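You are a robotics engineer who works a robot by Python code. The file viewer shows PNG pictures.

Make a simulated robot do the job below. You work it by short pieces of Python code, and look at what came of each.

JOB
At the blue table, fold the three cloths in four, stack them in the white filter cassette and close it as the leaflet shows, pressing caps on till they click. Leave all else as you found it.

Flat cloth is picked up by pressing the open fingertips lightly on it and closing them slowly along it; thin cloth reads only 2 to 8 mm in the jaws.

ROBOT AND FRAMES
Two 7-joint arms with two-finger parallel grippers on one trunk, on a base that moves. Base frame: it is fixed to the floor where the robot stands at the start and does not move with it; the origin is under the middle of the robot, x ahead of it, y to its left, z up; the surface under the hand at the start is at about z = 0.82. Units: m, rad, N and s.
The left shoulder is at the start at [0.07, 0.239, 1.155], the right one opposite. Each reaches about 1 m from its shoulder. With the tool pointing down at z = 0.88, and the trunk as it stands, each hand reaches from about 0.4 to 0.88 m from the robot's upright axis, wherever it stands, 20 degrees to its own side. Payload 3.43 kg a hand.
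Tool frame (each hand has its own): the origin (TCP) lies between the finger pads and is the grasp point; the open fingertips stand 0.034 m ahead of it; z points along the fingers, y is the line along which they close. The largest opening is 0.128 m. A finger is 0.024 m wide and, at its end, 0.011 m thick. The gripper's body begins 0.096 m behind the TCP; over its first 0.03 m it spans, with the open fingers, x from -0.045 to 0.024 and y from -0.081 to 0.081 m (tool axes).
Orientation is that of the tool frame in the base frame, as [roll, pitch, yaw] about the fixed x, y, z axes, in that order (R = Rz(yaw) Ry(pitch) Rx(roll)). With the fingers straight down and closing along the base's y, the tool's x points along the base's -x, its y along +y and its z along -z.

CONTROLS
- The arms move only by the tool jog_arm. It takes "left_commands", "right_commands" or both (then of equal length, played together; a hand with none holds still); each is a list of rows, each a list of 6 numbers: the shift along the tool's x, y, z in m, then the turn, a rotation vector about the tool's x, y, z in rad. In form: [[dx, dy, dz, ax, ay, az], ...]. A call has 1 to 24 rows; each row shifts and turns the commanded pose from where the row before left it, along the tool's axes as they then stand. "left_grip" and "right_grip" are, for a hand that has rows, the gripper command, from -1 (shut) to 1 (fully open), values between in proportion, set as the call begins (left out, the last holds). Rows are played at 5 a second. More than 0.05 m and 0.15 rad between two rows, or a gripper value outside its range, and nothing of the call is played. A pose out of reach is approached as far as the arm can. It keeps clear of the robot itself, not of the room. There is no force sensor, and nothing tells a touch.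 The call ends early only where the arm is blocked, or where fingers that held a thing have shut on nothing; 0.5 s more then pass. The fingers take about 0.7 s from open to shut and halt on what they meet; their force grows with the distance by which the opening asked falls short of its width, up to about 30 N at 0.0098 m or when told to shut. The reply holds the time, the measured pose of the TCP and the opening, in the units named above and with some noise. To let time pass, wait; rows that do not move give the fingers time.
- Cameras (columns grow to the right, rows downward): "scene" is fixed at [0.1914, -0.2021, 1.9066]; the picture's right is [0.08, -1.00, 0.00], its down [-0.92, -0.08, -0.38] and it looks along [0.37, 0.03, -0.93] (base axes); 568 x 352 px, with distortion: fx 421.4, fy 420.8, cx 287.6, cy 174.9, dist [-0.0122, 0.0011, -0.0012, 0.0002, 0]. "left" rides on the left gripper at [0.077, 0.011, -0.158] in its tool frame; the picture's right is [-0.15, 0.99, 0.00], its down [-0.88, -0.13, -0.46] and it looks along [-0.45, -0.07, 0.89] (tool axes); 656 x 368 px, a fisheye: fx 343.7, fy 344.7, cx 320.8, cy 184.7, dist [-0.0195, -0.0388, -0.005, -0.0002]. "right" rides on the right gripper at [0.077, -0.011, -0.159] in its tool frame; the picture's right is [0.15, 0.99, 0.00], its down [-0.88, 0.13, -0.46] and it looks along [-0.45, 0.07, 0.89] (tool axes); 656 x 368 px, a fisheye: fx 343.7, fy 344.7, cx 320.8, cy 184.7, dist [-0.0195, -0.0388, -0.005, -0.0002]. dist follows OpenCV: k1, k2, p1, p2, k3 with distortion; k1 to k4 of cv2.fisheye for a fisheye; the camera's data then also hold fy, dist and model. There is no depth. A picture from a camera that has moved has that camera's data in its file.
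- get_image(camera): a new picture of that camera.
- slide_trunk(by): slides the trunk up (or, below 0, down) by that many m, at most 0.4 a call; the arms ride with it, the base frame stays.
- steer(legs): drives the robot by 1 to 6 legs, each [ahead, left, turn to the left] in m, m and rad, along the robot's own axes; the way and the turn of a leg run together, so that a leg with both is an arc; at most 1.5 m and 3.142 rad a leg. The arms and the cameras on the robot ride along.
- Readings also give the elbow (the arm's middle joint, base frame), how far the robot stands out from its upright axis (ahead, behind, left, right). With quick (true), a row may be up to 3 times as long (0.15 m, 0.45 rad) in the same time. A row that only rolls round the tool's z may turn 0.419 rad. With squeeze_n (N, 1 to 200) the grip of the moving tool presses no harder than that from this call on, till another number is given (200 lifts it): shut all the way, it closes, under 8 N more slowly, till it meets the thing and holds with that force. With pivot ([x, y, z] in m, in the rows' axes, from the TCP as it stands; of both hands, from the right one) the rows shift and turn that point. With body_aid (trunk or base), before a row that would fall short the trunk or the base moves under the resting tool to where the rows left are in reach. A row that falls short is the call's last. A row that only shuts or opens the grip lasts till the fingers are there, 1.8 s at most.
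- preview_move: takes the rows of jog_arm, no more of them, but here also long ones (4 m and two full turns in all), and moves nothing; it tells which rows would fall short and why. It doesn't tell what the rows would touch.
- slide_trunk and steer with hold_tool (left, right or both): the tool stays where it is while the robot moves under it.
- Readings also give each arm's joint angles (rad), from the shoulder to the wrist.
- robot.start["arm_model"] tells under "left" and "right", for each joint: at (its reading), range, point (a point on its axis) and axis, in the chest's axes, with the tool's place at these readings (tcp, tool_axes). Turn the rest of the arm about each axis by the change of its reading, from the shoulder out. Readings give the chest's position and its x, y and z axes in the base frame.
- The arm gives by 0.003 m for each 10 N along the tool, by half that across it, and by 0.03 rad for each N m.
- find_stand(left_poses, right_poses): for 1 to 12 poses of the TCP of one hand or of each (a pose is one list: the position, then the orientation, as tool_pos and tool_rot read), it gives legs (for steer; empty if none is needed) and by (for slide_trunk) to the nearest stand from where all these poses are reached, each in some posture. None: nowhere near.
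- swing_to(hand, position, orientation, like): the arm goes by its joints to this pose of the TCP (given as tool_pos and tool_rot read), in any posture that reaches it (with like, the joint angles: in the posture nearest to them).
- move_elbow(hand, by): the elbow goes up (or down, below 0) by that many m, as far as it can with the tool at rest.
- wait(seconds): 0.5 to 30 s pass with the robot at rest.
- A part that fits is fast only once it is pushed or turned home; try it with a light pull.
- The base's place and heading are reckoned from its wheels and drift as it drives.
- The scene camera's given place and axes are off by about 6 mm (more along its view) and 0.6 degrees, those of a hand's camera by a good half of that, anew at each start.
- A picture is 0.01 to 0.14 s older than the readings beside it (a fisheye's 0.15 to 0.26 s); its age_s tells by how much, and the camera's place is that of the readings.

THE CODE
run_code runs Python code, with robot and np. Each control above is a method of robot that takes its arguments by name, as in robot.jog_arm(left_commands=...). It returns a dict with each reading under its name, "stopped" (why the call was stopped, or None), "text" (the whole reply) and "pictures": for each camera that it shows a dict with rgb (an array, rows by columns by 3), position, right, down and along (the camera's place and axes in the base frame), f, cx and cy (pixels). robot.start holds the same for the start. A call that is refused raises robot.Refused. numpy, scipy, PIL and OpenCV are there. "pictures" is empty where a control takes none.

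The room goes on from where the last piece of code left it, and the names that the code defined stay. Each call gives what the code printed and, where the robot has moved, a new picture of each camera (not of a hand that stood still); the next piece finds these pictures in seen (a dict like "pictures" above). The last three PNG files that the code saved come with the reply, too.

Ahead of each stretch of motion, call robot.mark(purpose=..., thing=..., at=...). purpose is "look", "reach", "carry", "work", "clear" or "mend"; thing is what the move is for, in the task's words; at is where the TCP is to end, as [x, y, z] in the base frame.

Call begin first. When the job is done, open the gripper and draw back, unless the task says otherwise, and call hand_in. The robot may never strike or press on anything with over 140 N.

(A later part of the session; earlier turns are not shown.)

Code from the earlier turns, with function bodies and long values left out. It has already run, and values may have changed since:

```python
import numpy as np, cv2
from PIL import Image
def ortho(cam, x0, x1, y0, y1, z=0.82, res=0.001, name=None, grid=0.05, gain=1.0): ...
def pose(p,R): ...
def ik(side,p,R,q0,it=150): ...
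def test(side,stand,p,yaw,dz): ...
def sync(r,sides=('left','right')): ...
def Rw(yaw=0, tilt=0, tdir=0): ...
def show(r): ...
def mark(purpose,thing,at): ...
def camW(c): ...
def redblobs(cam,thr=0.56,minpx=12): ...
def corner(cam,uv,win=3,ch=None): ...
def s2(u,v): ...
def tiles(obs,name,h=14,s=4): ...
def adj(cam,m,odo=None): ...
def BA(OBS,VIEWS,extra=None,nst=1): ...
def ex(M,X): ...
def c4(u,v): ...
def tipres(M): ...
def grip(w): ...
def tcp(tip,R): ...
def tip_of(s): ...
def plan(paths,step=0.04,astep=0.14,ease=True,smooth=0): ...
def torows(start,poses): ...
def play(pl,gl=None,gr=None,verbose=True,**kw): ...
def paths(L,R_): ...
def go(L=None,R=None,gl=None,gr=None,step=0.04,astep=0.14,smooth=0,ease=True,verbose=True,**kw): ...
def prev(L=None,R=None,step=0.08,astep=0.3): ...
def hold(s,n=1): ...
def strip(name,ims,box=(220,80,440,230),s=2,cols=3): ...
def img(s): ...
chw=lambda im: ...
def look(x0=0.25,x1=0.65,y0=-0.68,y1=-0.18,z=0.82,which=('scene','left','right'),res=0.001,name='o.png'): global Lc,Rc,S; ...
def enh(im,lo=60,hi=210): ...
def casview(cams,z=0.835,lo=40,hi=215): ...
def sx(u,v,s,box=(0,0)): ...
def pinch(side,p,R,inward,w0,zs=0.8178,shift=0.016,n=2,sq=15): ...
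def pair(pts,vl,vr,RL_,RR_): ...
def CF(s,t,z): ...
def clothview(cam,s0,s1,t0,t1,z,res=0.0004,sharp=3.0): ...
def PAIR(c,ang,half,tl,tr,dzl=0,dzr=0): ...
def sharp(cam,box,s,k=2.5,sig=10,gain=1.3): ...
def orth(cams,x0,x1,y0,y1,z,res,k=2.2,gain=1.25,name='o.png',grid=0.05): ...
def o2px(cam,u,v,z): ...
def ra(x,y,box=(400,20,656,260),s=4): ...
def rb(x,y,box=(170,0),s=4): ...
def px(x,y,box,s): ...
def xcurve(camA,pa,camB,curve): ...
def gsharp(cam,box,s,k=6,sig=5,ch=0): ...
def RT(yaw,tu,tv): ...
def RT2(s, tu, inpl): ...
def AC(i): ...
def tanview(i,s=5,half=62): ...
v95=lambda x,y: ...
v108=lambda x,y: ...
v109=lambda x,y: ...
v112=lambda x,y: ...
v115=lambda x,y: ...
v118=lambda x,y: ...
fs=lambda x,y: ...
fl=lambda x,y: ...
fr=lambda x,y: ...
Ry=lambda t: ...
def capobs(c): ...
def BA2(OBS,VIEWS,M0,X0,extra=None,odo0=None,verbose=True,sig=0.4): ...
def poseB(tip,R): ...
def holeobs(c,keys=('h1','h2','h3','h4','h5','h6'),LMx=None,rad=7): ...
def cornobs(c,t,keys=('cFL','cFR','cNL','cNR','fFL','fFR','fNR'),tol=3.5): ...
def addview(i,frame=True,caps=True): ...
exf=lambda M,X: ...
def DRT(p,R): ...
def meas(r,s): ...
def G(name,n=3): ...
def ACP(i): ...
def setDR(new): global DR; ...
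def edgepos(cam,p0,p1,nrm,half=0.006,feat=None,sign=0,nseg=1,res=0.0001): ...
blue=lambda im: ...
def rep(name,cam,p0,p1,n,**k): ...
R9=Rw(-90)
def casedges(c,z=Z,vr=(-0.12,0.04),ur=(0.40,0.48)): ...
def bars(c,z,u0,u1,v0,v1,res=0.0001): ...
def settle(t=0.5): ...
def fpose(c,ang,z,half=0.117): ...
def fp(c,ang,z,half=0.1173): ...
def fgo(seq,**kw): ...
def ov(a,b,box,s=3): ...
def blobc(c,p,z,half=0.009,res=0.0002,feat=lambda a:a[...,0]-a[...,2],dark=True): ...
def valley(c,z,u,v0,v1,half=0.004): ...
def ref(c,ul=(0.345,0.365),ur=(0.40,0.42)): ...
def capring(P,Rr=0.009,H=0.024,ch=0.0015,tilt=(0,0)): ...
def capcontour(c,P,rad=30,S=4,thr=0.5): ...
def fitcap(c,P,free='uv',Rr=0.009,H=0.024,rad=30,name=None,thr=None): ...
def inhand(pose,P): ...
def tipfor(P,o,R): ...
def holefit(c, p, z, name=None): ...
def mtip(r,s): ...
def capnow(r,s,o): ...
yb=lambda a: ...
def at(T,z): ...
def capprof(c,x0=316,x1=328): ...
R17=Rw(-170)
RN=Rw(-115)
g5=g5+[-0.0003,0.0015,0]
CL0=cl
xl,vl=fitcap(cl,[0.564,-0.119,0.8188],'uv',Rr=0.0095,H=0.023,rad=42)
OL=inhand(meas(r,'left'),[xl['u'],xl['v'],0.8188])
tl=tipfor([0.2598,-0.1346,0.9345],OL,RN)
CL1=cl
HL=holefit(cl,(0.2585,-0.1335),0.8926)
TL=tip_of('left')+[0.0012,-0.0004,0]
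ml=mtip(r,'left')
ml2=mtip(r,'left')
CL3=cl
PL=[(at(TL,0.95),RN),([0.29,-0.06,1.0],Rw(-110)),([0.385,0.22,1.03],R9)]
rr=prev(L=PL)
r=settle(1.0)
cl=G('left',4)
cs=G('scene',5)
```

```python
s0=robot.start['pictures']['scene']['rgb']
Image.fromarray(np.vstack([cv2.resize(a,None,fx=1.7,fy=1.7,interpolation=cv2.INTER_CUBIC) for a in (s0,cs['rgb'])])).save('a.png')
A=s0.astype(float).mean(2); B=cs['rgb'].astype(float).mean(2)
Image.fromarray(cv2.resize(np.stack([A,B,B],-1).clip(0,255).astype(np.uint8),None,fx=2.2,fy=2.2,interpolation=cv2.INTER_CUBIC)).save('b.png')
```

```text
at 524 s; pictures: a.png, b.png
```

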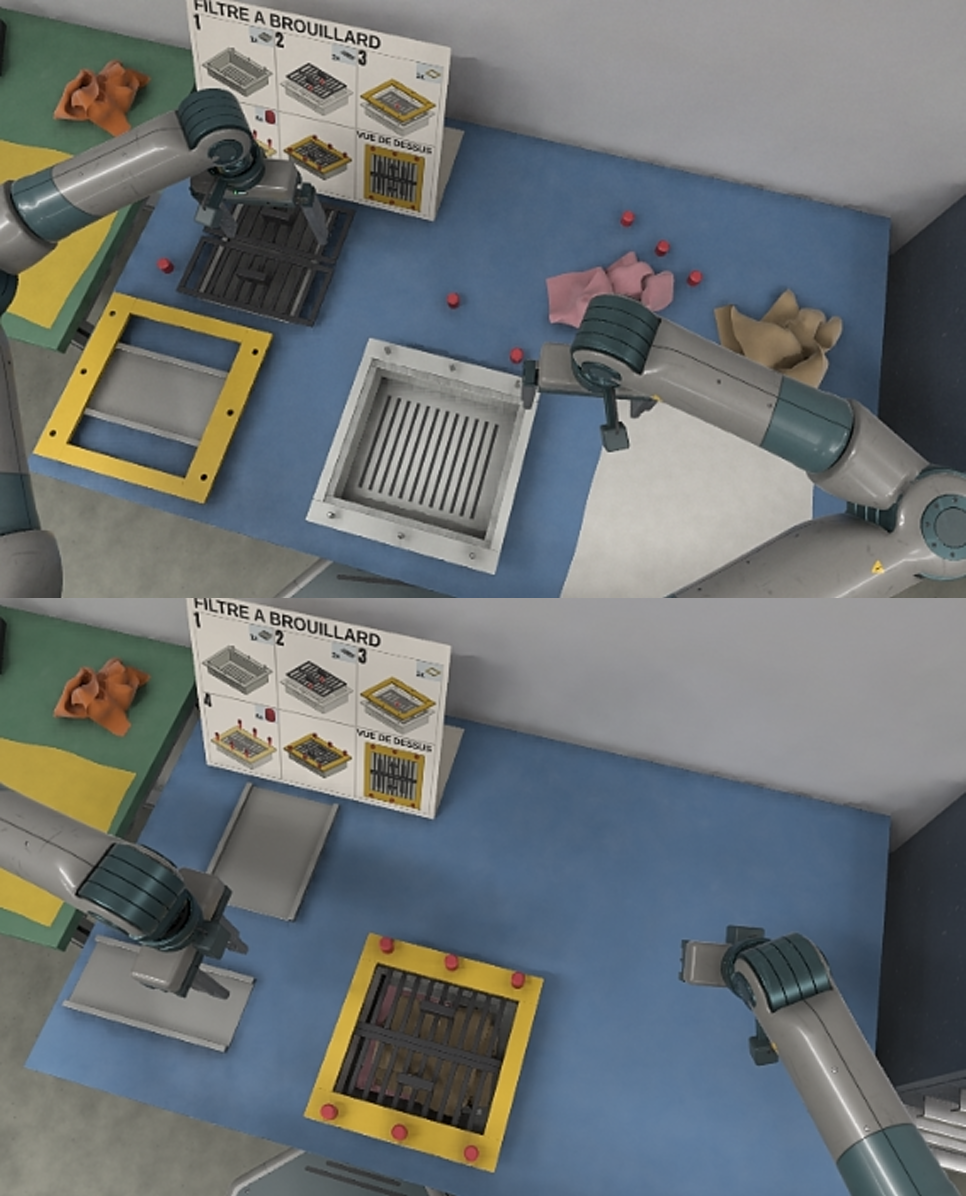

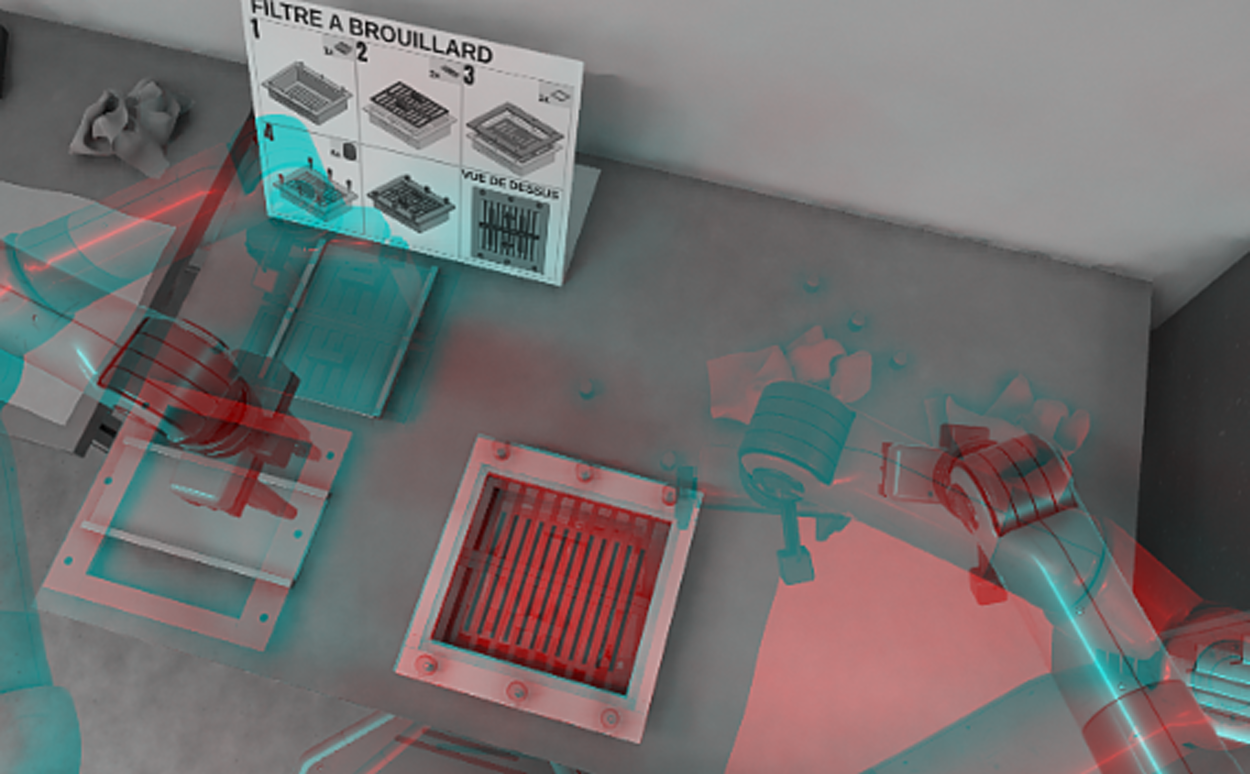

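Request:
hand_in()

```text
Handed in.
```

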